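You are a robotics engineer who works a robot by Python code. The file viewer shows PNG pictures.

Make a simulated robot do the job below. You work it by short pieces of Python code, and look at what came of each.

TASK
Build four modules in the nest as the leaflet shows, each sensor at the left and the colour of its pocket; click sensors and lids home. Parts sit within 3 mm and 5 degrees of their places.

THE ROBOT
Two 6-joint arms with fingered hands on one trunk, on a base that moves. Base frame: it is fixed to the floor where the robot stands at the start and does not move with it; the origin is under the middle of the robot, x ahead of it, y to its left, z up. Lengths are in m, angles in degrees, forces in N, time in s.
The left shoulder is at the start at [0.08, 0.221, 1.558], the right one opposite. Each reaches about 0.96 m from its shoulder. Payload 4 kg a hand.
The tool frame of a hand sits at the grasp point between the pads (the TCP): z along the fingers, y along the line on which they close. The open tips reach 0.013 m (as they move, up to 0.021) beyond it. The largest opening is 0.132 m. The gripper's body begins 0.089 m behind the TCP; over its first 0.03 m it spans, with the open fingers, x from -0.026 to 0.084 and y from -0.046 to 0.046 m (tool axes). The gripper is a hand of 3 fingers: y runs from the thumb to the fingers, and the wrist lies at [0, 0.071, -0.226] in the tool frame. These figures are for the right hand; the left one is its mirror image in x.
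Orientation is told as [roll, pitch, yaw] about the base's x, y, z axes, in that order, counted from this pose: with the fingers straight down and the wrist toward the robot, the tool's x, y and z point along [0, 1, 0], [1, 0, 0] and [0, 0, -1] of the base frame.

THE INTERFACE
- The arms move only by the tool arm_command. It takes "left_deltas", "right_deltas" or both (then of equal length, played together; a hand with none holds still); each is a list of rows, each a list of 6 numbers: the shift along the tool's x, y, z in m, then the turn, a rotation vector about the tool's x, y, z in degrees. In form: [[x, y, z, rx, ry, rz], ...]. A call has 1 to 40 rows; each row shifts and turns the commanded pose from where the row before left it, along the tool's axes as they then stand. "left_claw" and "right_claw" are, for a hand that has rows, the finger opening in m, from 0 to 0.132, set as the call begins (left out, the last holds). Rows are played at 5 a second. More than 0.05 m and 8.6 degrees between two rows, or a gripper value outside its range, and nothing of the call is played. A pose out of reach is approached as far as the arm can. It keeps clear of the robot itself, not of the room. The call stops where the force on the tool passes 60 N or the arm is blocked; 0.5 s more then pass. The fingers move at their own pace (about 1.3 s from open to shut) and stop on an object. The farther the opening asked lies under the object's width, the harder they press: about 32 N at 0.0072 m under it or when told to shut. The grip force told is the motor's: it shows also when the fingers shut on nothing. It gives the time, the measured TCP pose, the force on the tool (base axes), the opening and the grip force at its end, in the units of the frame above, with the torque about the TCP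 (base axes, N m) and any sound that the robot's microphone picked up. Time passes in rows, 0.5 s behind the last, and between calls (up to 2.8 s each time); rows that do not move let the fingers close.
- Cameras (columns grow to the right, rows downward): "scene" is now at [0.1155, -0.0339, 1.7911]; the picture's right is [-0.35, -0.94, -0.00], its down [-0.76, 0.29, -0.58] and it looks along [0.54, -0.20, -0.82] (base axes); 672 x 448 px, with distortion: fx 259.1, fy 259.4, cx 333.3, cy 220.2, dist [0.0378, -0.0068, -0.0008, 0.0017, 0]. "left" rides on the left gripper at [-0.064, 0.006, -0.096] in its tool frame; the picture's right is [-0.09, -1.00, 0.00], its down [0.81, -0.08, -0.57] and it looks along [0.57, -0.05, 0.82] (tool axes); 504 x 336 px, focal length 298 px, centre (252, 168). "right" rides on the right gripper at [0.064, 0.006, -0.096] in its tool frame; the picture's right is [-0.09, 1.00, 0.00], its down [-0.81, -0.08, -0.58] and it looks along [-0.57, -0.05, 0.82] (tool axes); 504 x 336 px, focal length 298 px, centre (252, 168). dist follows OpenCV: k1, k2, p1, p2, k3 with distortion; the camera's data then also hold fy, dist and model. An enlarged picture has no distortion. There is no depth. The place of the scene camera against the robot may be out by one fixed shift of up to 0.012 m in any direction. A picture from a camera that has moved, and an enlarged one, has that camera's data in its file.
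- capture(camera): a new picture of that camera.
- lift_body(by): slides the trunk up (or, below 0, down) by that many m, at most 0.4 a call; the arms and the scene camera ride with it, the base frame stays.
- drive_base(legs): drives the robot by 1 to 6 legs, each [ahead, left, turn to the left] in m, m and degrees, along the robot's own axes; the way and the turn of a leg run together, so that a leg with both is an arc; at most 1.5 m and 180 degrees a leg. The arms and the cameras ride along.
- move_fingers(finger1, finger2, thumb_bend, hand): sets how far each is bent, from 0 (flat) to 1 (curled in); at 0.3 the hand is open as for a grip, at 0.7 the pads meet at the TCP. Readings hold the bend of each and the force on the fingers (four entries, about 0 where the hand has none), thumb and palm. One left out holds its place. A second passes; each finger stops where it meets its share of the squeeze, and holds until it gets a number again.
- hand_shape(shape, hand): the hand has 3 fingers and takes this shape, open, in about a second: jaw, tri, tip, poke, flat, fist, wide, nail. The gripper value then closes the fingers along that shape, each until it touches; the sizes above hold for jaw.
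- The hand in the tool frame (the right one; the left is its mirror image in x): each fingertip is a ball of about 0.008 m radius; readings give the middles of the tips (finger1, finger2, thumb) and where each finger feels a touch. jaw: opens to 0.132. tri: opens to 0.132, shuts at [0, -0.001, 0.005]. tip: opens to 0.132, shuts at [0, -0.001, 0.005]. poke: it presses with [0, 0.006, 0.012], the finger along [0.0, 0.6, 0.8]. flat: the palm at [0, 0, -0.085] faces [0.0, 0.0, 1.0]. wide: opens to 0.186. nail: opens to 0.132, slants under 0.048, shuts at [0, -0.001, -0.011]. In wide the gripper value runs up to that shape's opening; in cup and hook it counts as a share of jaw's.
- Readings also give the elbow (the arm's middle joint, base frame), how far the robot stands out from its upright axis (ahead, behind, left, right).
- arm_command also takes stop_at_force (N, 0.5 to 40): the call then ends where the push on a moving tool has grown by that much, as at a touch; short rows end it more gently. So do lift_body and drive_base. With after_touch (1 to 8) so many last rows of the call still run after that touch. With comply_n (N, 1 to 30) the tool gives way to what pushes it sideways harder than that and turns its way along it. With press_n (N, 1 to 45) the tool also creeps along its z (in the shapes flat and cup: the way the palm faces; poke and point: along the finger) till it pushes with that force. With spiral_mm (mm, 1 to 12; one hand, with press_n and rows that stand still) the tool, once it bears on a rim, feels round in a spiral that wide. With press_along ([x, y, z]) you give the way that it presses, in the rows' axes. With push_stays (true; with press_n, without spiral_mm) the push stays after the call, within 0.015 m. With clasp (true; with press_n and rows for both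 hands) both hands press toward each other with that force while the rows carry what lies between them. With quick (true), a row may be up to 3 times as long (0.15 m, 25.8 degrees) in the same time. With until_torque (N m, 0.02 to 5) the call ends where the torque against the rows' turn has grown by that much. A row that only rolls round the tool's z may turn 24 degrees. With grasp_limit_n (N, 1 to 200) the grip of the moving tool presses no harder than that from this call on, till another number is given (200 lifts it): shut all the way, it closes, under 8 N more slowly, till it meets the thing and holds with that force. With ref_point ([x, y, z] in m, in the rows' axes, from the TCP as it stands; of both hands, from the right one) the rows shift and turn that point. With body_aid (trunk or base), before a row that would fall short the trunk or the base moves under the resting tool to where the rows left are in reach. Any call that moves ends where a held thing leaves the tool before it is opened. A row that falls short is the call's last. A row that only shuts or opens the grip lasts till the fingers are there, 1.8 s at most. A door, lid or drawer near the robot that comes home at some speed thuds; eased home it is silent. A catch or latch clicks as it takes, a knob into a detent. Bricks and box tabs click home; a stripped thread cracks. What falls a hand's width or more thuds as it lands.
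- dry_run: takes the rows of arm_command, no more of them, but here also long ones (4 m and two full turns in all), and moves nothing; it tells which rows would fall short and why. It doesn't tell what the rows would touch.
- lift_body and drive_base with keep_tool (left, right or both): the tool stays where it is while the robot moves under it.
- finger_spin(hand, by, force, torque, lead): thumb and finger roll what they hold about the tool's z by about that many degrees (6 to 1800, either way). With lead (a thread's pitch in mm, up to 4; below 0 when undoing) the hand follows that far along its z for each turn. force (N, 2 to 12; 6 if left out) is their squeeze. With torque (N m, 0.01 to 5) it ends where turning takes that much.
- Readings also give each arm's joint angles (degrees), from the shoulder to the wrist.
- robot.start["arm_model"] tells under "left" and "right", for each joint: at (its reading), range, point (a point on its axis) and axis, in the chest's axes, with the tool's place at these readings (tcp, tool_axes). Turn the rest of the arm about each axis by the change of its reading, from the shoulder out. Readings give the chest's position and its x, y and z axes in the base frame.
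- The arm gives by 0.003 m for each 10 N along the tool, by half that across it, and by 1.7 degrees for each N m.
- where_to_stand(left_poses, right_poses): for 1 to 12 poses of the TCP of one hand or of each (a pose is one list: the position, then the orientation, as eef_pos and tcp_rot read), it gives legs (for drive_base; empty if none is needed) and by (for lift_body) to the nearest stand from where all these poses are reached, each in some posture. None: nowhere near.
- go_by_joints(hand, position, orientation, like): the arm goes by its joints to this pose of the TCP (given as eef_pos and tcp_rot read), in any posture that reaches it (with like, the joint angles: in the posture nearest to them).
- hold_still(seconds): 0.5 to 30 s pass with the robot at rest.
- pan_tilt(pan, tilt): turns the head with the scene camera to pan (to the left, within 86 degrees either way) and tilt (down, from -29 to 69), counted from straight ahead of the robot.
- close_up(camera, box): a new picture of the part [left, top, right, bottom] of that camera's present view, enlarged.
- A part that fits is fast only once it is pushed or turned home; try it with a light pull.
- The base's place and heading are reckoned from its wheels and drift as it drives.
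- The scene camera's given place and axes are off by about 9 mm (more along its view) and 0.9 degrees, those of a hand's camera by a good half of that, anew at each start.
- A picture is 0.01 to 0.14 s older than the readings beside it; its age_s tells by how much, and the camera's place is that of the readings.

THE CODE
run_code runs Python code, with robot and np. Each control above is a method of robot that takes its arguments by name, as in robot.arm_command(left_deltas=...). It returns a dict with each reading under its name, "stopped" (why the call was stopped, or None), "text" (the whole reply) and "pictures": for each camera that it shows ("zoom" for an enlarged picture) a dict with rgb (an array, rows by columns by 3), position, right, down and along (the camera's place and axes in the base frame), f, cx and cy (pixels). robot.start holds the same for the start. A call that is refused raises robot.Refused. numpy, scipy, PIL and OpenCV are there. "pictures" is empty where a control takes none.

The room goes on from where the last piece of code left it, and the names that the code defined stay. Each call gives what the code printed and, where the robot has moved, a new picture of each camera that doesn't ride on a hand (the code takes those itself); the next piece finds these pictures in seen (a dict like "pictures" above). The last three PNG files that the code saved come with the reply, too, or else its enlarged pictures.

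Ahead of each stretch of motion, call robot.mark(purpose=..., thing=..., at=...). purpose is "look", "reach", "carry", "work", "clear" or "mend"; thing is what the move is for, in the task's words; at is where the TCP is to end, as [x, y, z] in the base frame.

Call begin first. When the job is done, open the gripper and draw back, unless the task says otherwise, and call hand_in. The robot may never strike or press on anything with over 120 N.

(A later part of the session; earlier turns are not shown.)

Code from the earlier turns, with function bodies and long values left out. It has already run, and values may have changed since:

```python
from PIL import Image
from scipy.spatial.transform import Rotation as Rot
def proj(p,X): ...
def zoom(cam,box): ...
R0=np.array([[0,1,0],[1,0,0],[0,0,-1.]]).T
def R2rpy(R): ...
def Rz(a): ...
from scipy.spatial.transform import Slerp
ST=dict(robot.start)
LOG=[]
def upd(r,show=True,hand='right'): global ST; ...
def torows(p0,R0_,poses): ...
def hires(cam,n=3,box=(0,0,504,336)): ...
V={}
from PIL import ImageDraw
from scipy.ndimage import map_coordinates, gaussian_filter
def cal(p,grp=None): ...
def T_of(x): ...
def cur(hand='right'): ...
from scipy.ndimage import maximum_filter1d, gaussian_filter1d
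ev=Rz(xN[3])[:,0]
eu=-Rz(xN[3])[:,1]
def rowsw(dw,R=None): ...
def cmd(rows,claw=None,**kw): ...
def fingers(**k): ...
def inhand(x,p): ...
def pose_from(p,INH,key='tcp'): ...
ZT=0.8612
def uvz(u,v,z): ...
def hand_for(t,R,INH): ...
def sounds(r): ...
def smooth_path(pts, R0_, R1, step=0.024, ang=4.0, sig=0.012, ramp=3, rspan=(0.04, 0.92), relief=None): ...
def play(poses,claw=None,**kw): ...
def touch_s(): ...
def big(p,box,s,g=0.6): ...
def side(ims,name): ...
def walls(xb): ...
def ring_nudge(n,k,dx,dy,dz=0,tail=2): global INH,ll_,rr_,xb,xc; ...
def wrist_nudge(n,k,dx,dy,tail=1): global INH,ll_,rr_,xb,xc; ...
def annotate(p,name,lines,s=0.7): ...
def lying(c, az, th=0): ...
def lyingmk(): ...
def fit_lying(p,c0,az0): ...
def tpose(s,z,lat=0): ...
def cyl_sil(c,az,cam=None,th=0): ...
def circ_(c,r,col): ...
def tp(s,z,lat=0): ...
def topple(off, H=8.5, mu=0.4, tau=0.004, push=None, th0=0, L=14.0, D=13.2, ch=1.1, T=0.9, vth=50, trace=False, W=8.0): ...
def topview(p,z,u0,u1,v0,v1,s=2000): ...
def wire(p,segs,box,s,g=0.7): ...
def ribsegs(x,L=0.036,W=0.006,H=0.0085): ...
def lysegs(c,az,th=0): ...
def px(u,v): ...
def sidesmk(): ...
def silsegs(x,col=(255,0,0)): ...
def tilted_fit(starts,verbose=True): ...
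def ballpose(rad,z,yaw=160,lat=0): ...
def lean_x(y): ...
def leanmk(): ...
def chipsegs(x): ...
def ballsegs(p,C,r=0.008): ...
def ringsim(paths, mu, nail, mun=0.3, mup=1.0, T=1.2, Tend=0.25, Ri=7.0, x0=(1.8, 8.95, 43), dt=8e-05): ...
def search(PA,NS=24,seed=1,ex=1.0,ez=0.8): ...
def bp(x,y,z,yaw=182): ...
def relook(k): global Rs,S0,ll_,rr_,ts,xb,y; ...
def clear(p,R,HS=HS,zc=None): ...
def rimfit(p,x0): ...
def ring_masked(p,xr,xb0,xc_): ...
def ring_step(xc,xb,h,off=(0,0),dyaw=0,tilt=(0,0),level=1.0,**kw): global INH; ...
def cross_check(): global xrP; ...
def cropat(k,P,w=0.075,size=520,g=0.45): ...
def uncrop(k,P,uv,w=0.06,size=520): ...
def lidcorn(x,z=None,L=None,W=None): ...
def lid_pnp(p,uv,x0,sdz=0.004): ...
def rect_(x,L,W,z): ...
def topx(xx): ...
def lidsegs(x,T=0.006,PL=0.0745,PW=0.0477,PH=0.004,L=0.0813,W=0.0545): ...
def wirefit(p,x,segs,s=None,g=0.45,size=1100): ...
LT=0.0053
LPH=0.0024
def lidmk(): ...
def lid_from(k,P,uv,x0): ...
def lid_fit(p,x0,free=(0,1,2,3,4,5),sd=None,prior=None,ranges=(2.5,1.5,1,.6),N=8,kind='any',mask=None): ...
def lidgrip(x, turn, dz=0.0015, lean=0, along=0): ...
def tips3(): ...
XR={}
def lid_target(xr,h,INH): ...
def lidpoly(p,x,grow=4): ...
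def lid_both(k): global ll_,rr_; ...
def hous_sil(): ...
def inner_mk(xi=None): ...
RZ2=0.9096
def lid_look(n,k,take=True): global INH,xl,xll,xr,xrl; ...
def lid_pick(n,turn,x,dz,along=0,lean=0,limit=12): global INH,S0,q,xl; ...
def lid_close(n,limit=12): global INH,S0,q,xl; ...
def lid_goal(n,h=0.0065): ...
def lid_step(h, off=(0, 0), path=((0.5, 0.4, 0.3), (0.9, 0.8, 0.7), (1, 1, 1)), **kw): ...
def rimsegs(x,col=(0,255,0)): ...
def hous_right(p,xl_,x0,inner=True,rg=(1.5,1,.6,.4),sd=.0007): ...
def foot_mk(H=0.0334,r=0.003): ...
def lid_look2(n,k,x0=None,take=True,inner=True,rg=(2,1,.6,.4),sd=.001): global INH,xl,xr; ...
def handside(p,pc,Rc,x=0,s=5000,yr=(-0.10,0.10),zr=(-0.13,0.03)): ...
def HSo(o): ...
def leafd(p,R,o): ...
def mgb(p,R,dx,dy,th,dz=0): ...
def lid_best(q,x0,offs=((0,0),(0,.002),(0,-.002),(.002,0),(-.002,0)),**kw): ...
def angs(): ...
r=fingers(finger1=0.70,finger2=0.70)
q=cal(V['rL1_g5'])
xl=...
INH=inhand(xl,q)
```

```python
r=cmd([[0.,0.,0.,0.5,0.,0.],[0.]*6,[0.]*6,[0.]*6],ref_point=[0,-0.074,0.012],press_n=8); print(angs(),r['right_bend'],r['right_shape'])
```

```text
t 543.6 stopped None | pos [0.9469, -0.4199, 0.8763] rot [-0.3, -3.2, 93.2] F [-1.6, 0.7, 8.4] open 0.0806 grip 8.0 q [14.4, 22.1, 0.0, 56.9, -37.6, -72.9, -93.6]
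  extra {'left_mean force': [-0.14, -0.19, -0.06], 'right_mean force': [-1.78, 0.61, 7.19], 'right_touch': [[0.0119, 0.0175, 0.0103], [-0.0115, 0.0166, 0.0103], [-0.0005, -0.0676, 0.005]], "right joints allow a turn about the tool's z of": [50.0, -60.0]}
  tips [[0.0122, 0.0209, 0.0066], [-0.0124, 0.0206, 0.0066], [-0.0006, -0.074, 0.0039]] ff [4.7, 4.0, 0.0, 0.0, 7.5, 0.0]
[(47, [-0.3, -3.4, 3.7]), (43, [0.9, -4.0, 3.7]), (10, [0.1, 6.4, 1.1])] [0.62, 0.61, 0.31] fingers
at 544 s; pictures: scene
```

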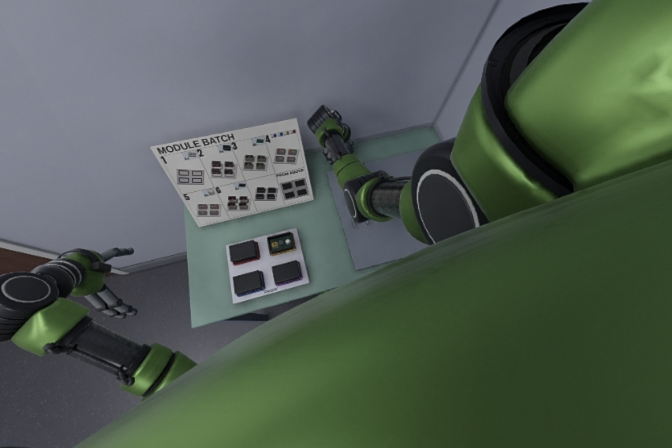

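```python
robot.mark(purpose='carry',thing='last lid',at=[0.742,-0.046,0.93])
r=cmd(rowsw([[0,0,0.002],[0,0,0.003],[0,0,0.004]])); print(angs(),r['right_bend'])
V['rL1_u']=hires('right',3); q=cal(V['rL1_u']); xl=lid_best(q,pose_from(q,INH),prior={4:(0,2),5:(0,2)}); S0=T_of(xl); INH=inhand(xl,q); print(xl,tips3(),touch_s(),INH[0]*1000)
side([wirefit(q,None,lidsegs(xl,LT,PH=LPH),size=900),big(q,(0,0,1512,1008),0.55,0.6)],'a.png')
```

```text
t 544.7 stopped None | pos [0.9487, -0.4204, 0.8816] rot [-0.4, -3.6, 93.2] F [-0.2, 0.1, -1.2] open 0.0801 grip 7.1 q [14.5, 21.6, 0.0, 58.8, -36.9, -73.9, -94.8]
  extra {'right_touch': [[0.0109, 0.0168, 0.0101], [-0.0116, 0.0169, 0.0097], [-0.0008, -0.0653, 0.0036]], "right joints allow a turn about the tool's z of": [60.0, -60.0]}
  tips [[0.0116, 0.0219, 0.008], [-0.0129, 0.0234, 0.0078], [-0.0004, -0.0716, 0.0039]] ff [3.2, 3.1, 0.0, 0.1, 6.8, 0.0]
[(22, [-0.7, -5.1, 2.1]), (16, [1.3, -6.5, 1.9]), (-3, [-0.4, 6.3, -0.3])] [0.61, 0.6, 0.33]
[89, 97, 54, 108, 89]
[ 0.9492 -0.4421  0.8746 93.7357  1.9111  1.0014] [[46.6, 10.8, 0.8], [47.9, -13.7, 2.1], [-47.0, -0.5, -2.0]] [array([41.7, 10. , -1.6]), array([ 41.5, -12.4,  -0.3]), array([-40.8,  -0.9,  -1.2])] [  0.459  -24.5533   5.591 ]
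at 545 s; pictures: scene, a.png
```

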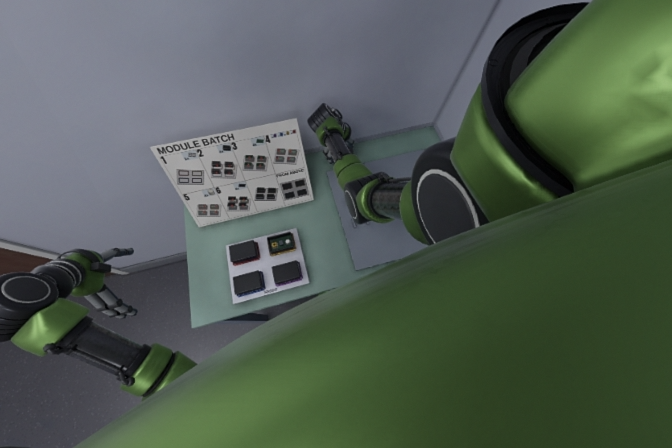

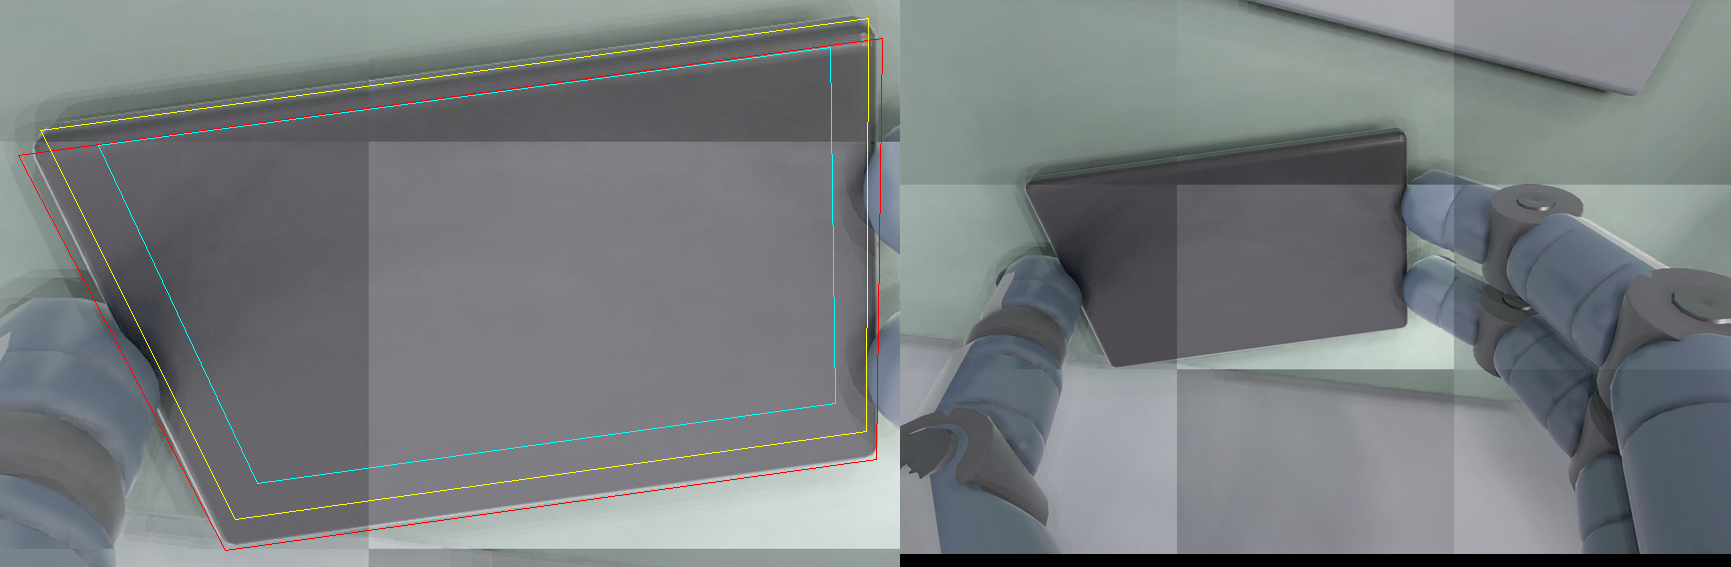

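```python
r=upd(robot.hold_still(seconds=3)); print(angs(),r['right_bend'],r['right_finger forces'],r['right_fingertips'])
V['rL1_u2']=hires('right',3)
def edge_shift(A_,B_,xl_,q_):
    # shift of the lid's silhouette edges between two pictures, px
    t,R=T_of(xl_); out=[]
    for nm,P0,P1 in (('near',[-.035,.0272,-LT],[.035,.0272,-LT]),('far',[-.035,-.0272,0],[.035,-.0272,0]),('right',[-.0406,.024,0],[-.0406,.010,0]),('right2',[-.0406,-.012,0],[-.0406,-.024,0]),('left',[.0406,.025,0],[.0406,.019,0]),('left2',[.0406,-.019,0],[.0406,-.025,0])):
        res=[]
        for seg in ((0,0.3),(0.7,1)) if nm in('near','far') else ((0,1),):
            uv=proj(q_,t+(np.array(P0)+np.linspace(*seg,30)[:,None]*(np.array(P1)-P0))@R.T); d=uv[-1]-uv[0]; n=np.array([d[1],-d[0]])/np.linalg.norm(d); s=np.arange(-25,25,0.1); pr=[]
            for I in (A_,B_):
                g=np.asarray(I['rgb']).astype(float).mean(2); pts=uv[:,None]+s[None,:,None]*n; pr.append(np.gradient(gaussian_filter1d(map_coordinates(g,[pts[...,1],pts[...,0]],order=1).mean(0),8)))
            res.append(round(float(np.argmax(np.correlate(pr[1],pr[0],'full'))-len(s)+1)*0.1,1))
        out.append((nm,res))
    return out
print(edge_shift(V['rL1_u'],V['rL1_u2'],xl,q))
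side([big(V['rL1_u'],(180,200,1100,720),0.95,0.6),big(V['rL1_u2'],(180,200,1100,720),0.95,0.6)],'a.png')
```

```text
t 547.7 stopped None | pos [0.9486, -0.42, 0.8814] rot [-0.3, -3.5, 93.1] F [0.2, -0.1, 0.1] open 0.0801 grip 6.3 q [14.5, 21.6, 0.0, 58.8, -36.9, -73.9, -94.8]
  extra {'left_mean force': [0.05, -0.02, -0.04], 'right_mean force': [0.08, 0.05, -0.24], 'right_touch': [[0.0104, 0.0162, 0.0098], [-0.0118, 0.0168, 0.0104], [-0.0003, -0.0652, 0.0039]]}
[(18, [-1.2, -5.7, 1.8]), (22, [1.1, -6.6, 2.6]), (0, [0.1, 6.4, 0.0])] [0.61, 0.6, 0.33] [3.2, 3.2, 0.0, 0.0, 6.9, 0.0] [[0.0116, 0.0219, 0.008], [-0.0129, 0.0234, 0.0078], [-0.0004, -0.0716, 0.0039]]
[('near', [0.0, 0.0]), ('far', [0.0, 0.0]), ('right', [0.1]), ('right2', [0.1]), ('left', [0.1]), ('left2', [-0.1])]
at 548 s; pictures: scene, a.png
```

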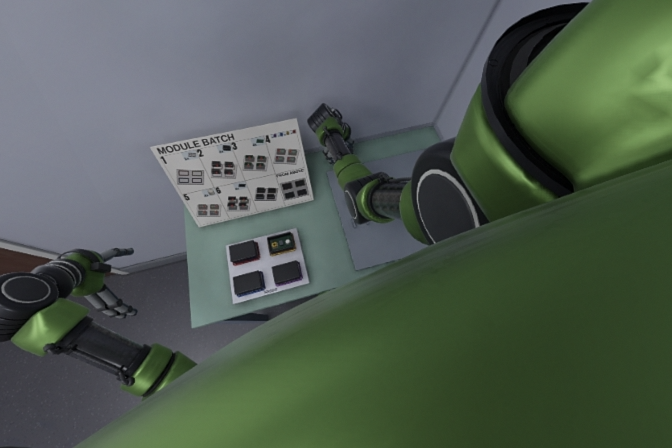

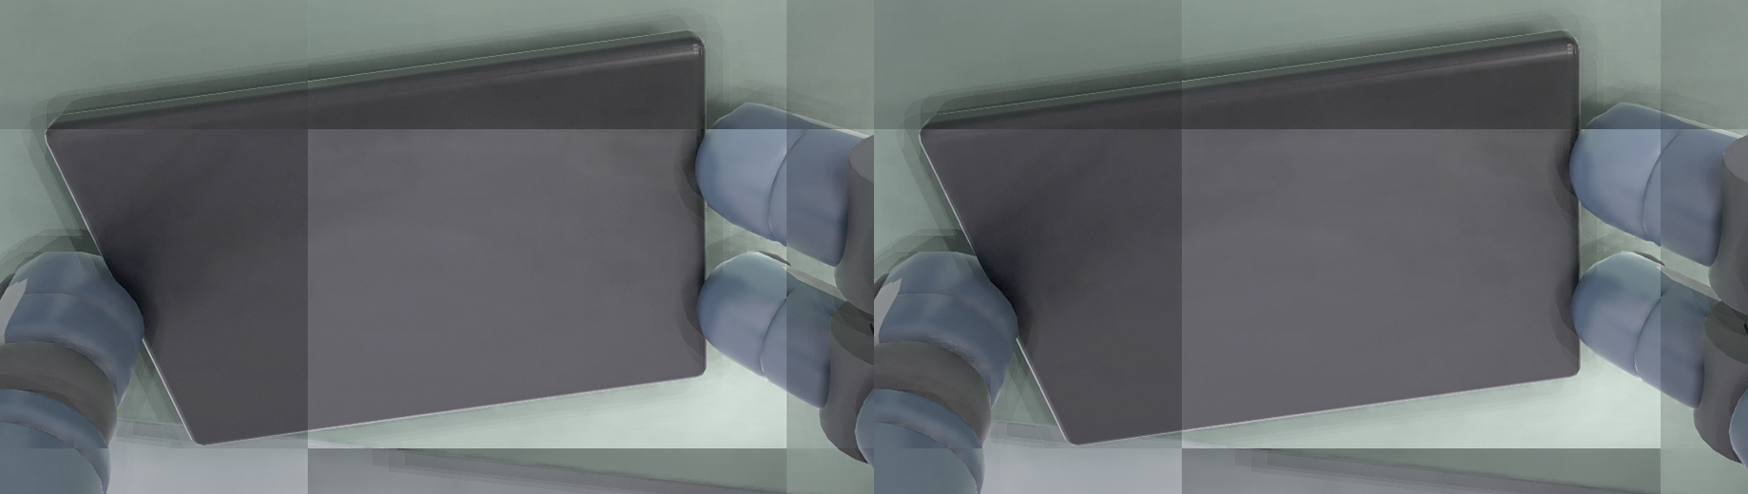

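```python
sp=robot.start['pictures']; print(sp.keys(), robot.start['stands out'], robot.start['left_eef_pos'], robot.start['left_elbow'])
ims=[]
for p_ in (sp['scene'],seen['scene']):
    im=Image.fromarray(((np.asarray(p_['rgb'])/255.)**0.7*255).astype(np.uint8)).resize((1008,672)); d_=ImageDraw.Draw(im)
    for X_ in (-0.1,0.1,0.3,0.5,0.7):
        for Y_ in (0.3,0.5,0.7):
            P=np.array([X_,Y_,0.])
            if (P-p_['position'])@p_['along']>0.2:
                uv=proj(p_,P)[0]*1.5; d_.ellipse([uv[0]-3,uv[1]-3,uv[0]+3,uv[1]+3],fill=(255,0,0)); d_.text((uv[0]+4,uv[1]),f'{X_},{Y_}',fill=(255,255,0))
    ims.append(im)
side(ims,'a.png')
pt,Rt=hand_for(np.r_[XR['yel'][:2],RZ2+LT+LPH+0.012],Rz(XR['yel'][3]),INH); print(pt,R2rpy(Rt))
for dx,dy,th in ((-0.18,0.24,0),(-0.2,0.16,0),(-0.22,0.18,0),(-0.2,0.2,0),(-0.22,0.12,0),(-0.24,0.14,0),(-0.2,0.24,0)):
    print(dx,dy,[mgb(pt+[0,0,h],Rt,dx,dy,th) for h in (-0.012,0,0.03,0.06)])
```

```text
dict_keys(['scene', 'right', 'left']) [0.7, 0.29, 0.315, 0.67] [0.5639, -0.0659, 0.9872] [0.3434, 0.0831, 1.3233]
[ 0.743  -0.0489  0.9368] [-2.29   -4.5599 74.2296]
-0.18 0.24 ['16(j5,el69)', '14(j5,el71)', '10(j5,el77)', '6(j5,el81)']
-0.2 0.16 ['13(j5,el61)', '11(j5,el63)', '7(j5,el69)', '3(j5,el74)']
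-0.22 0.18 ['16(j5,el55)', '14(j5,el58)', '10(j5,el64)', '5(j5,el70)']
-0.2 0.2 ['15(j5,el62)', '13(j5,el65)', '9(j5,el71)', '5(j5,el76)']
-0.22 0.12 ['15(j5,el51)', '12(j5,el54)', '8(j5,el61)', '3(j5,el66)']
-0.24 0.14 ['18(j5,el44)', '16(j5,el48)', '11(j5,el56)', '6(j5,el62)']
-0.2 0.24 ['17(j5,el63)', '15(j5,el66)', '11(j5,el71)', '7(j5,el76)']
at 548 s; pictures: none, as the robot has not moved
```

View a.png

```text
The path a.png is not an absolute path, it should start with `/`. Maybe you meant /a.png?
```

```python
W_=Image.new('RGB',(2016,672)); W_.paste(ims[0],(0,0)); W_.paste(ims[1],(1008,0)); W_.save('c.png')
```

```text
at 548 s; pictures: none, as the robot has not moved
```

```python
ims[0].save('a.png'); ims[1].save('b.png')
```

```text
at 548 s; pictures: a.png, b.png
```

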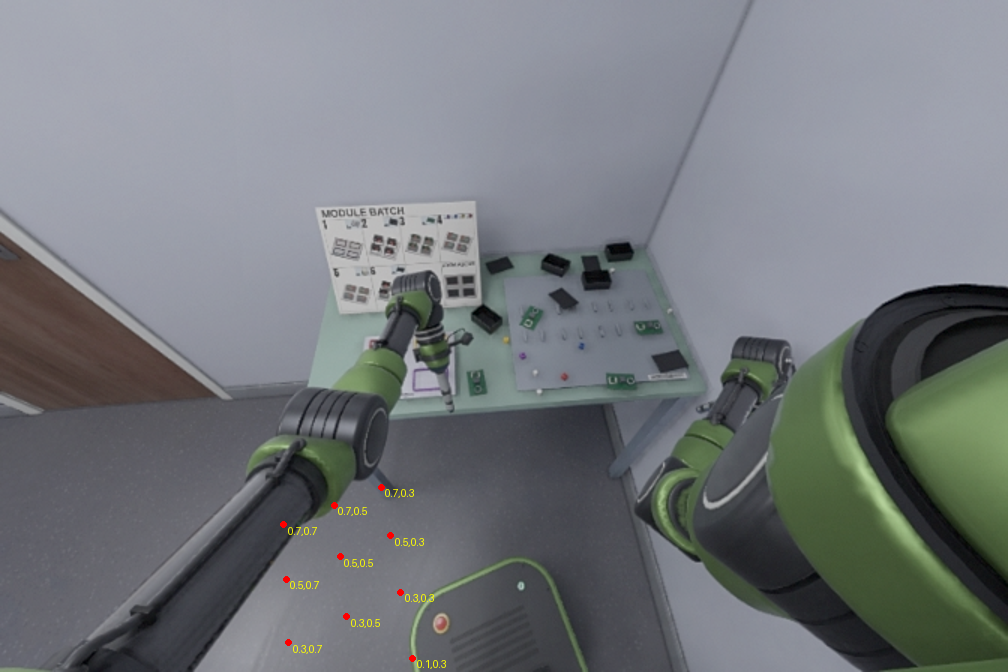

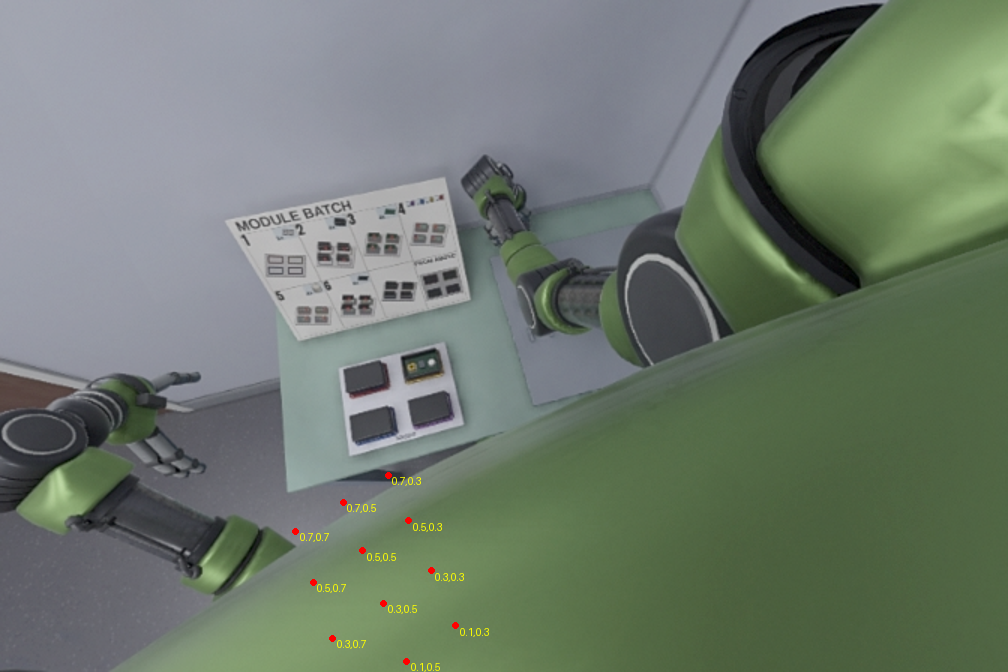

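```python
V['s_predrive']=zoom('scene',[200,205,332,313]); V['l_predrive']=hires('left',3)
p0,R_=cur(); p1=p0+[0,0,0.07]-0.028*eu-0.003*ev
PATH=smooth_path([p0,p0+[0,0,0.035],p1],R_,R_,step=0.016,sig=0.012,ramp=2); print(leafd(p1,R_,0.08))
r=play(PATH); print(angs())
if all(a is not None for a in angs()) and abs(r['right_opening']-0.080)<0.002:
    B0_=ST['robot x, y, heading']
    r=upd(robot.drive_base(legs=[[-0.225,0.125,0]])); print(B0_,r['robot x, y, heading'],r['stopped'],sounds(r),angs(),r['right_finger forces'])
```

```text
leaflet 52(12) right wall 381(13) back wall 61(7) 29(j5,el80)
rows 7 ik ((np.float64(29.3), 5, 6), array([  15.,   15.,    0.,   80.,  -35.,  -86., -104.]))
t 549.1 stopped stopped in row 5 (right hand): the held thing left the tool; the commanded pose is now the measured one | pos [0.9431, -0.4187, 0.9149] rot [-0.3, -3.5, 93.1] F [0.8, -0.5, 0.2] open 0.0745 grip 0.0 q [14.6, 19.5, 0.0, 67.7, -35.9, -79.5, -99.1]
  extra {"right joints allow a turn about the tool's z of": [280.0, -60.0], 'stopped in row 5 (right hand)': 'the held thing left the tool; the commanded pose is now the measured one'}
  tips [[0.0127, 0.0168, 0.0056], [-0.0111, 0.0168, 0.0066], [0.0007, -0.0716, 0.0052]] ff [0.0, 0.0, 0.1, 0.1, 0.0, 0.0]
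[None, None, None]
at 549 s; pictures: scene, 3697_zoom.png, 3698_zoom.png, 3699_zoom.png
```

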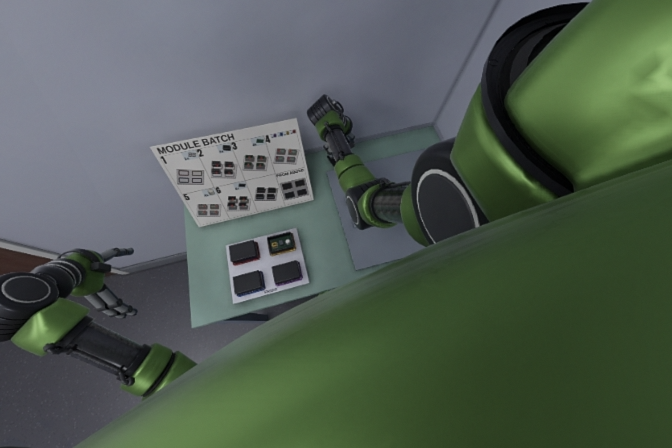

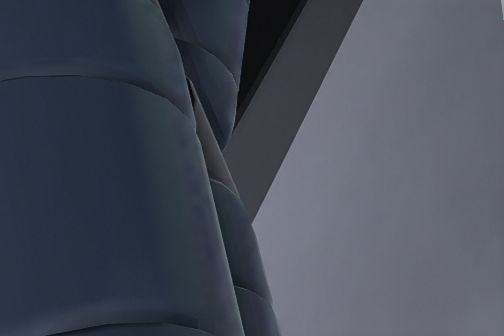

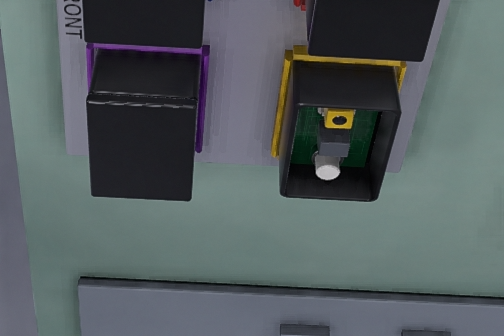

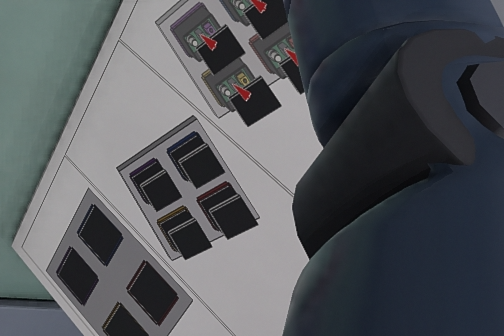

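```python
print(LOG[-1]['text']); V['rL1_drop']=hires('right',3); q=cal(V['rL1_drop'])
big(q,(0,0,1512,1008),0.8,0.6).save('a.png'); topview(q,0.8687,0.92,1.12,-0.34,-0.04,3000).save('b.png')
z=zoom('scene',[300,115,405,185]); Image.fromarray(((z['rgb']/255.)**0.7*255).astype(np.uint8)).resize((1008,672),Image.LANCZOS).save('c.png')
```

```text
time_s: 549.1
left_eef_pos: [0.7632, 0.2779, 1.1015]
left_tcp_rot: [0.0, -0.1, 164.0]
left_force: [-0.4, -0.8, -0.3]
left_moment: [0.02, -0.01, -0.01]
left_opening: 0.1319
left_finger_force: 0.1
left_shape: jaw
left_bend: [0.3, 0.3, 0.3]
left_finger forces: [0.0, 0.1, 0.0, 0.1, 0.0, 0.1]
left_fingertips: [[-0.0117, 0.0735, 0.0049], [0.0122, 0.0742, 0.0049], [-0.0002, -0.0753, 0.0032]]
left_joint angles: [20.5, -4.8, 0.0, 129.5, 24.9, -92.1, 147.5]
left_elbow: [0.4185, 0.168, 1.1626]
right_eef_pos: [0.9431, -0.4187, 0.9149]
right_tcp_rot: [-0.3, -3.5, 93.1]
right_force: [0.8, -0.5, 0.2]
right_moment: [-0.02, 0.03, 0.0]
right_opening: 0.0745
right_finger_force: 0.0
right_shape: fingers
right_bend: [0.64, 0.64, 0.32]
right_finger forces: [0.0, 0.0, 0.1, 0.1, 0.0, 0.0]
right_fingertips: [[0.0127, 0.0168, 0.0056], [-0.0111, 0.0168, 0.0066], [0.0007, -0.0716, 0.0052]]
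right_joint angles: [14.6, 19.5, 0.0, 67.7, -35.9, -79.5, -99.1]
right_elbow: [0.6056, -0.3004, 1.2015]
right joints allow a turn about the tool's z of: [280.0, -60.0]
trunk travel left (down, up): [-0.794, 0.046]
robot x, y, heading: [0.3494, -0.0581, 4.7]
stands out: [0.613, 0.29, 0.394, 0.486]
chest position: [0.3521, -0.0584, 1.5407]
chest axes: [[0.9972, 0.0748, -0.0021], [-0.0748, 0.9972, 0.0002], [0.0022, -0.0001, 1.0]]
head pan, tilt: [-35.1, 68.7]
stopped in row 5 (right hand): the held thing left the tool; the commanded pose is now the measured one
at 549 s; pictures: a.png, b.png, c.png
```

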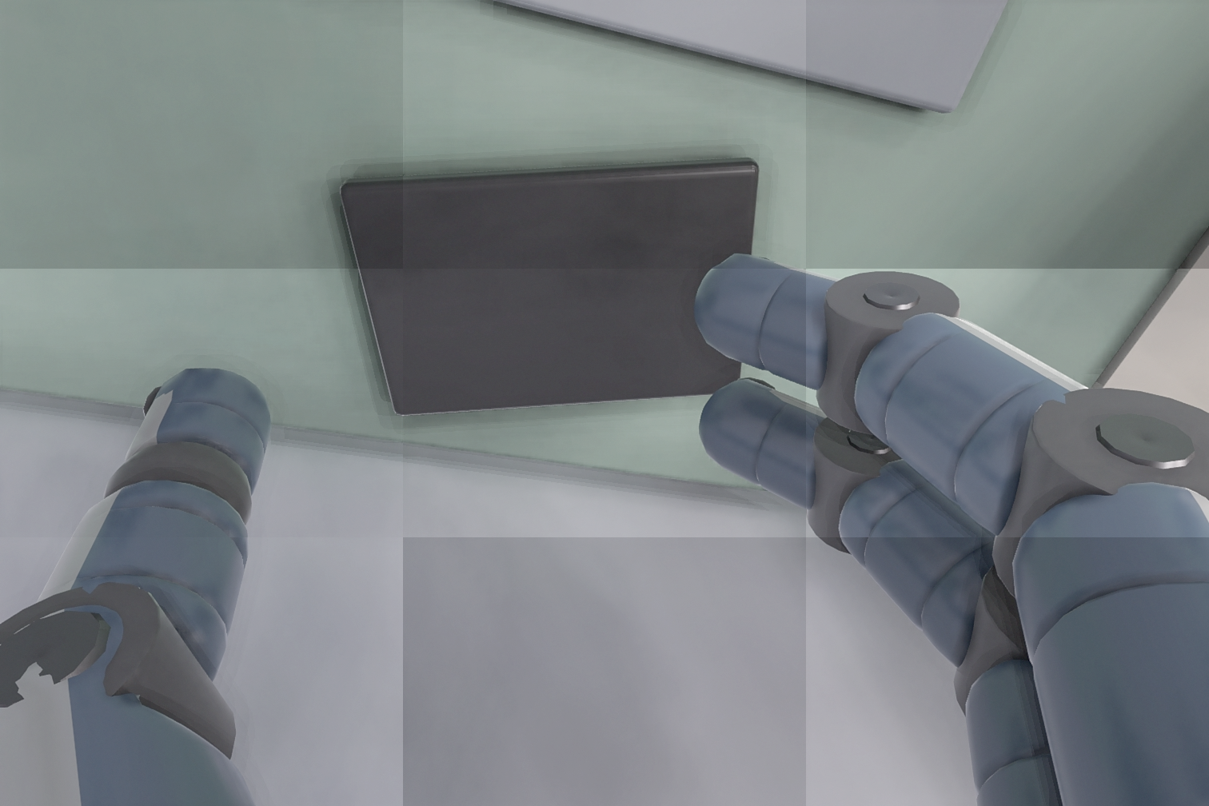

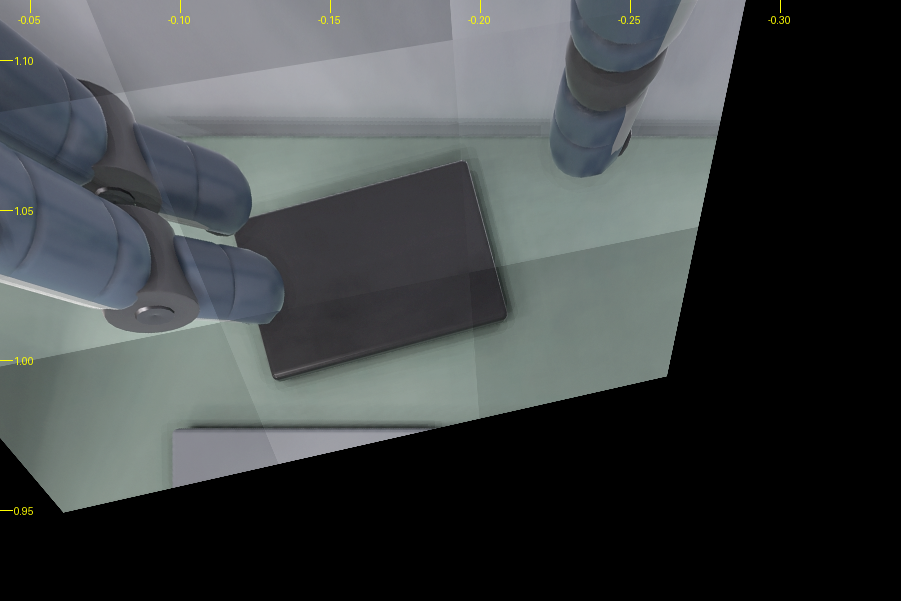

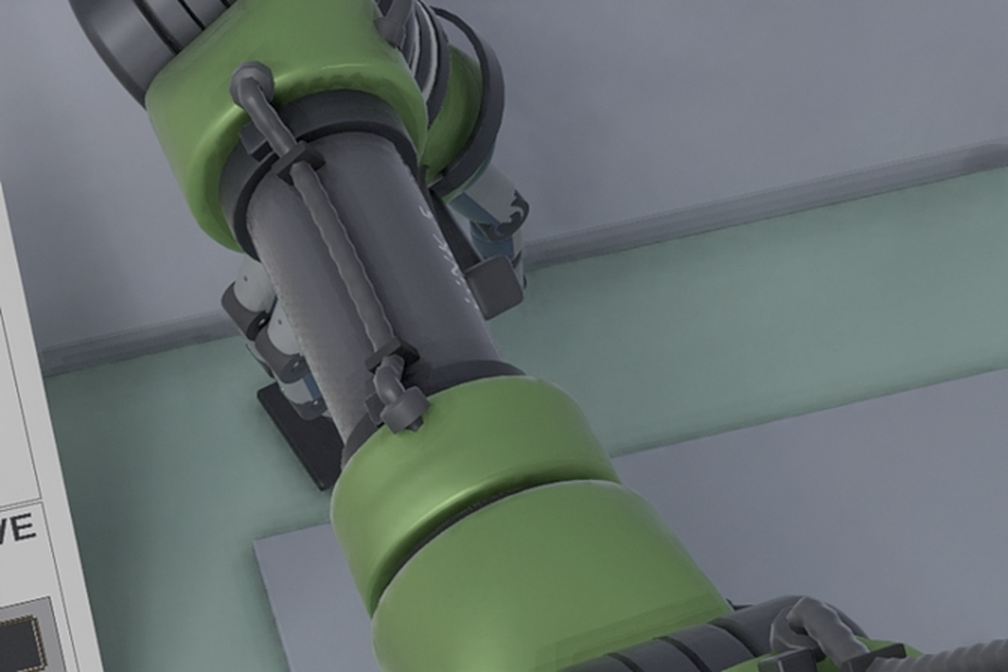

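```python
xl=lid_best(q,np.r_[uvz(1.030,-0.163,0.869),89.3,0,0],prior={4:(0,.3),5:(0,.3)}); print(xl,xl[:3]@eu,xl[:3]@ev)
robot.mark(purpose='mend',thing='last lid (slipped back onto the table)',at=[float(xl[0]),float(xl[1]+0.015),0.878])
r=fingers(finger1=0.53,finger2=0.53,thumb_bend=0.335)
V['rL1_m0']=hires('right',3); q=cal(V['rL1_m0']); xl=lid_best(q,xl,prior={4:(0,.3),5:(0,.3)}); S0=T_of(xl); print(xl,tips3())
side([wirefit(q,None,lidsegs(xl,LT,PH=LPH),size=900),big(q,(0,0,1512,1008),0.55,0.6)],'a.png')
```

```text
[128, 128, 111, 88, 112]
[ 0.95   -0.431   0.869  89.5446  0.0293 -0.0265] 1.0303554994869384 -0.1629884991658509
t 550.5 stopped None | pos [0.9429, -0.4187, 0.9147] rot [-0.3, -3.5, 93.1] F [-0.3, 1.1, -0.1] open 0.0891 grip 0.1 q [14.6, 19.4, 0.0, 67.8, -35.9, -79.4, -99.0]
  extra {'left_mean force': [-0.09, 0.05, 0.14], 'right_mean force': [-0.11, 0.02, -0.02]}
  tips [[0.0117, 0.0328, 0.0051], [-0.0123, 0.0324, 0.0055], [-0.0001, -0.0702, 0.0044]] bend [0.55, 0.55, 0.32] ff [0.1, 0.2, 0.0, 0.0, 0.0, 0.0]
[147, 147, 93, 107, 110]
[ 0.9492 -0.4307  0.8694 89.5949  0.0633 -0.0597] [[44.8, 19.0, 42.8], [46.0, -5.0, 42.6], [-57.0, 0.5, 37.4]]
at 551 s; pictures: scene, a.png
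```

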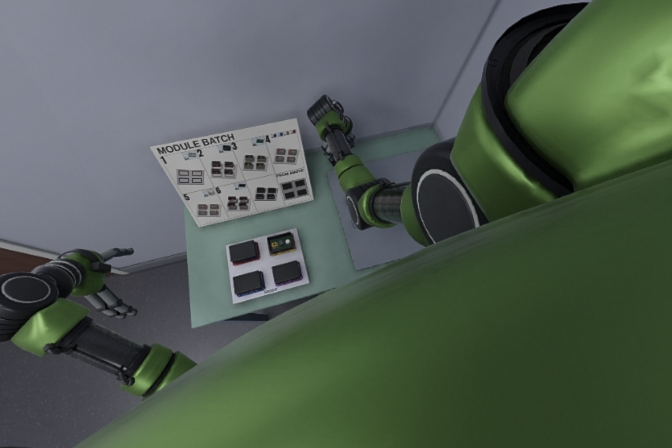

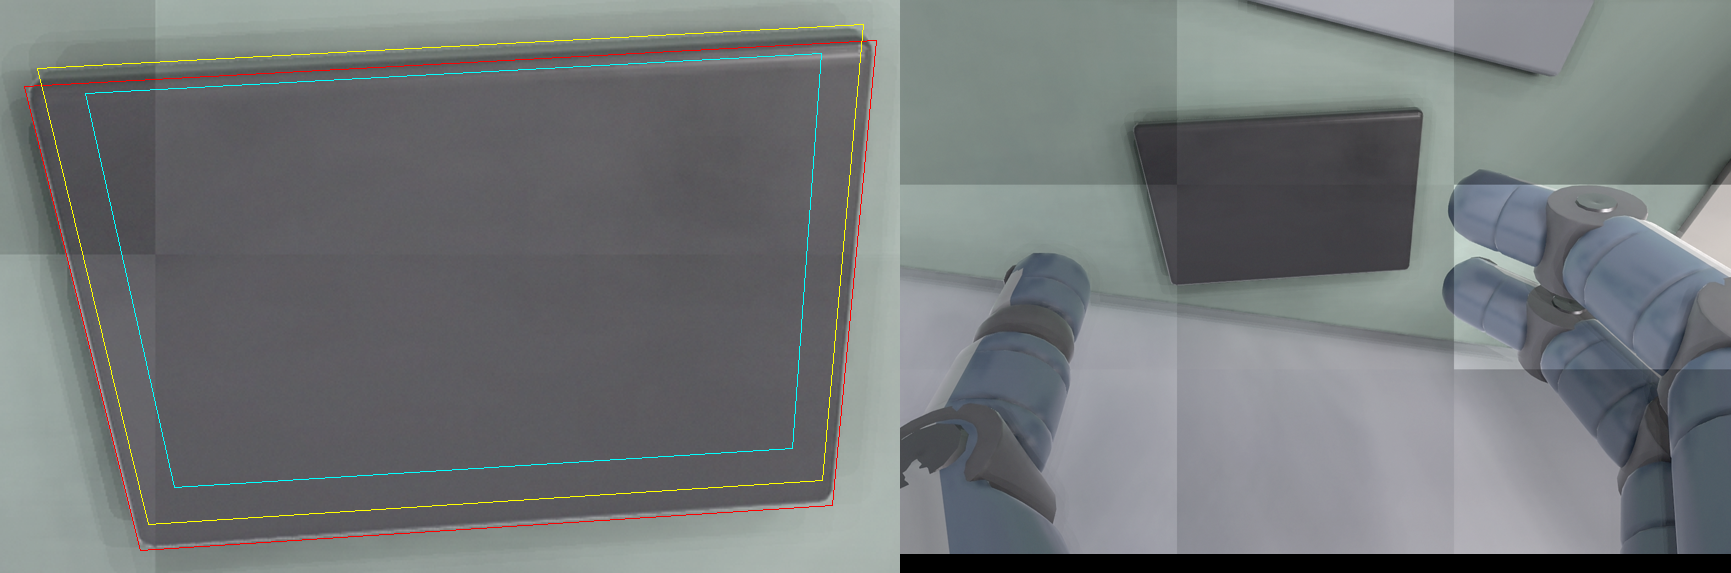

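```python
def gpose(xl,tilt,xf=0.051,h=0.0):
    RA=Rz(xl[3])@Rot.from_euler('y',-tilt,degrees=True).as_matrix()@R0
    tf=np.array([0,0.0326,0.0053]); p=np.r_[(xl[:3]+Rz(xl[3])[:,0]*xf)[:2],ZT+0.010+h]-RA@tf
    return p,RA
pA,RA=gpose(xl,1.5); p0,R_=cur(); print(pA,leafd(pA,RA,0.11)); up=(p0-pA)[2]; Rm=Slerp([0,1],Rot.from_matrix([R_,RA]))
P=[(np.r_[(p0+(pA-p0)*a)[:2],pA[2]+h],Rm(a).as_matrix()) for a,h in ((0.25,up*0.9),(0.65,up*0.68),(0.95,up*0.45),(1,up*0.3),(1,0.009))]
r=play(P); print(tips3())
V['rL1_m1']=hires('right',3); q=cal(V['rL1_m1']); xl=lid_best(q,xl,prior={4:(0,.3),5:(0,.3)}); S0=T_of(xl); print(xl,tips3())
side([wirefit(q,None,lidsegs(xl,LT,PH=LPH),size=900),big(q,(0,0,1512,1008),0.55,0.6)],'a.png')
```

```text
[ 0.9493 -0.4124  0.8756] leaflet 9(7) right wall 384(13) back wall 30(7) 40(j5,el54)
rows 5 ik ((np.float64(36.0), 5, 0), array([ 13.,  23.,   0.,  57., -39., -77., -90.]))
t 552.0 stopped None | pos [0.9493, -0.4127, 0.8841] rot [-0.3, -1.7, 89.6] F [-0.1, 0.0, 0.2] open 0.092 grip 0.1 q [12.8, 22.2, 0.0, 57.9, -39.1, -77.0, -89.9]
  extra {"right joints allow a turn about the tool's z of": [60.0, -70.0]}
  tips [[0.0119, 0.0359, 0.0055], [-0.0117, 0.0359, 0.0047], [-0.0001, -0.0702, 0.0044]] ff [0.1, 0.0, 0.0, 0.0, 0.1, 0.0]
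[[54.4, 11.5, 10.3], [54.4, -12.1, 11.2], [-51.7, -0.5, 8.5]]
[145, 145, 102, 102, 143]
[ 0.9491 -0.4312  0.8696 89.4917  0.1846  0.0573] [[54.9, 11.4, 10.1], [54.9, -12.1, 11.1], [-51.2, -0.7, 8.2]]
at 552 s; pictures: scene, a.png
```

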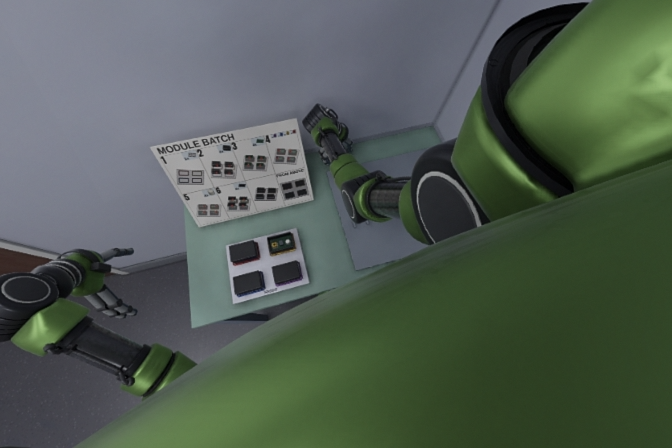

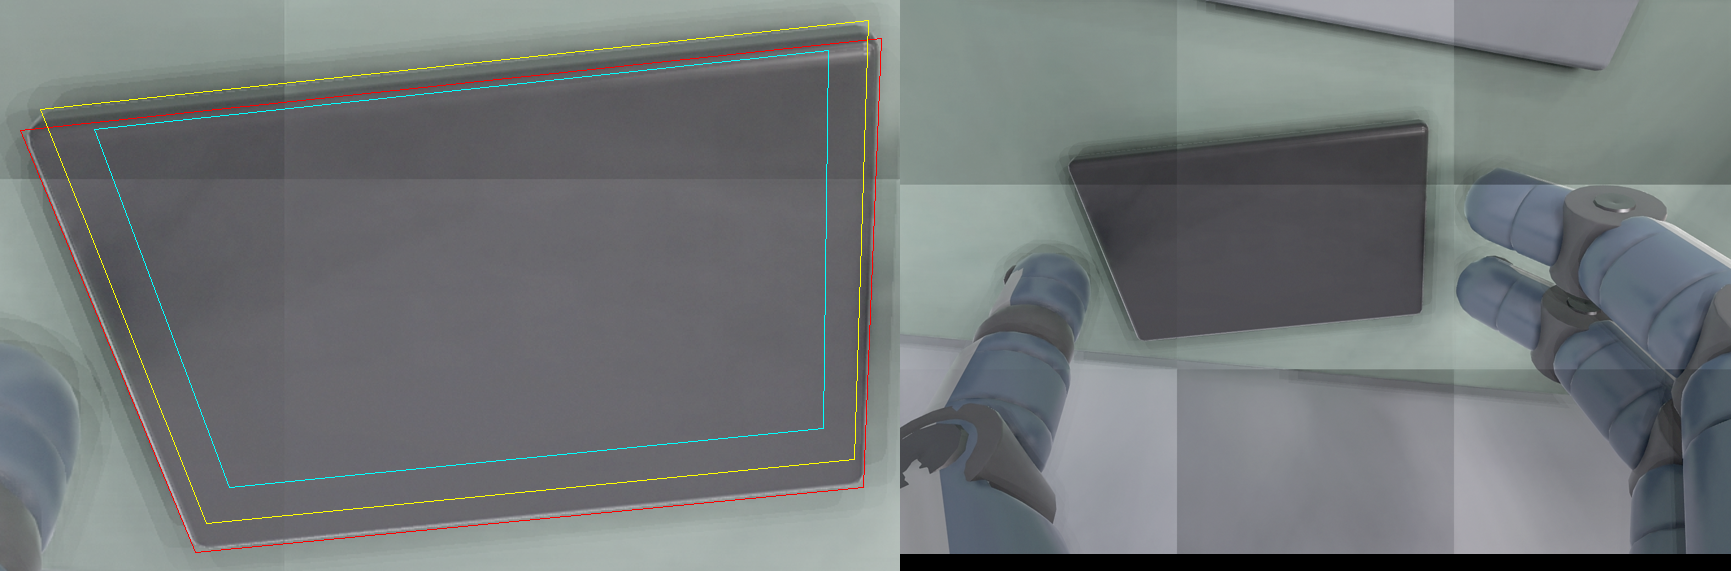

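```python
p0,R_=cur(); RA=Rz(xl[3])@Rot.from_euler('y',-1.35,degrees=True).as_matrix()@R0
pA=np.r_[(p0+S0[1]@[-0.0003,0.0005,0])[:2],0.8752]
h=(p0-pA)[2]; r=cmd(torows(p0,R_,[(pA+[0,0,a],RA) for a in (h*0.62,h*0.33,0.0015,0.0003,-0.0007,-0.0016)]),stop_at_force=3); print(tips3(),touch_s(),angs())
```

```text
t 553.8 stopped None | pos [0.949, -0.4142, 0.8746] rot [0.0, -1.1, 89.6] F [0.1, -0.7, 2.6] open 0.0917 grip 0.8 q [12.7, 23.0, 0.0, 54.9, -39.9, -75.5, -88.4]
  extra {'right_touch': [[0.0115, 0.0367, 0.0151], [-0.0102, 0.0359, 0.015], None], "right joints allow a turn about the tool's z of": [50.0, -70.0]}
  tips [[0.0119, 0.0359, 0.0055], [-0.0117, 0.0359, 0.0047], [-0.0001, -0.0702, 0.0044]] ff [0.7, 1.4, 0.0, 0.0, 0.3, 0.0]
[[53.5, 12.5, 0.7], [53.5, -11.1, 1.6], [-52.6, 0.4, -0.4]] [array([54.5, 12. , -8.9]), array([53.7, -9.7, -8.7]), None] [(85, [-0.4, 0.8, 9.6]), (90, [1.5, 0.0, 10.3]), None]
at 554 s; pictures: scene
```

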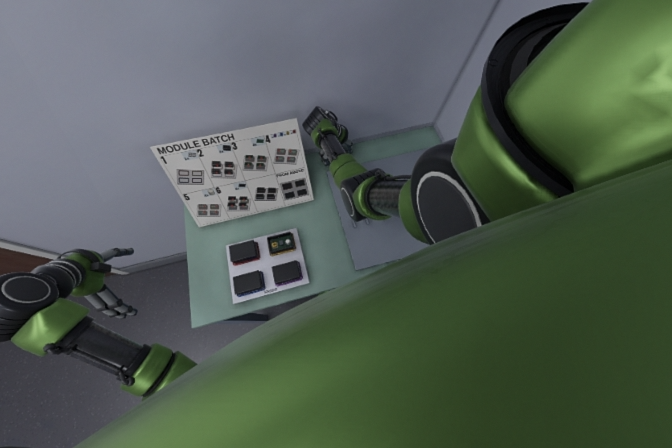

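```python
r=fingers(thumb_bend=0.46); print(angs())
V['rL1_m2']=hires('right',3); q=cal(V['rL1_m2']); x0=xl.copy(); x0[:3]+=S0[1]@[0.006,0,0]; xl=lid_best(q,x0,prior={4:(0,.5),5:(0,.5)}); S0=T_of(xl); INH=inhand(xl,q); print(xl,tips3(),touch_s(),INH[0]*1000)
side([wirefit(q,None,lidsegs(xl,LT,PH=LPH),size=900),big(q,(0,0,1512,1008),0.55,0.6)],'a.png')
```

```text
t 555.3 stopped None | pos [0.95, -0.413, 0.8741] rot [0.4, -0.9, 89.4] F [0.4, -0.6, 2.5] open 0.0814 grip 4.9 q [12.5, 23.5, 0.0, 54.3, -40.3, -75.9, -88.3]
  extra {'left_mean force': [-0.06, 0.08, -0.06], 'right_mean force': [0.06, -1.05, 3.27], 'right_touch': [[0.0108, 0.0305, 0.007], [-0.0114, 0.03, 0.0073], [-0.0007, -0.0575, 0.0092]]}
  tips [[0.0121, 0.0358, 0.005], [-0.0117, 0.0359, 0.0047], [0.0002, -0.0601, 0.0063]] bend [0.53, 0.53, 0.37] ff [1.8, 1.8, 0.1, 0.0, 5.8, 0.0]
[(21, [-1.3, -5.3, 2.0]), (24, [0.3, -5.9, 2.6]), (48, [-0.9, 2.6, 2.9])]
[131, 131, 84, 131, 91]
[ 0.9488 -0.424   0.87   89.7975  0.2969  0.3253] [[47.4, 11.7, 1.4], [47.4, -12.1, 1.6], [-48.5, 0.1, -1.9]] [array([42.1, 10.4, -0.7]), array([ 41.6, -11.8,  -1.1]), array([-45.8,  -0.8,  -4.8])] [  0.2309 -11.5753   5.3735]
at 555 s; pictures: scene, a.png
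```

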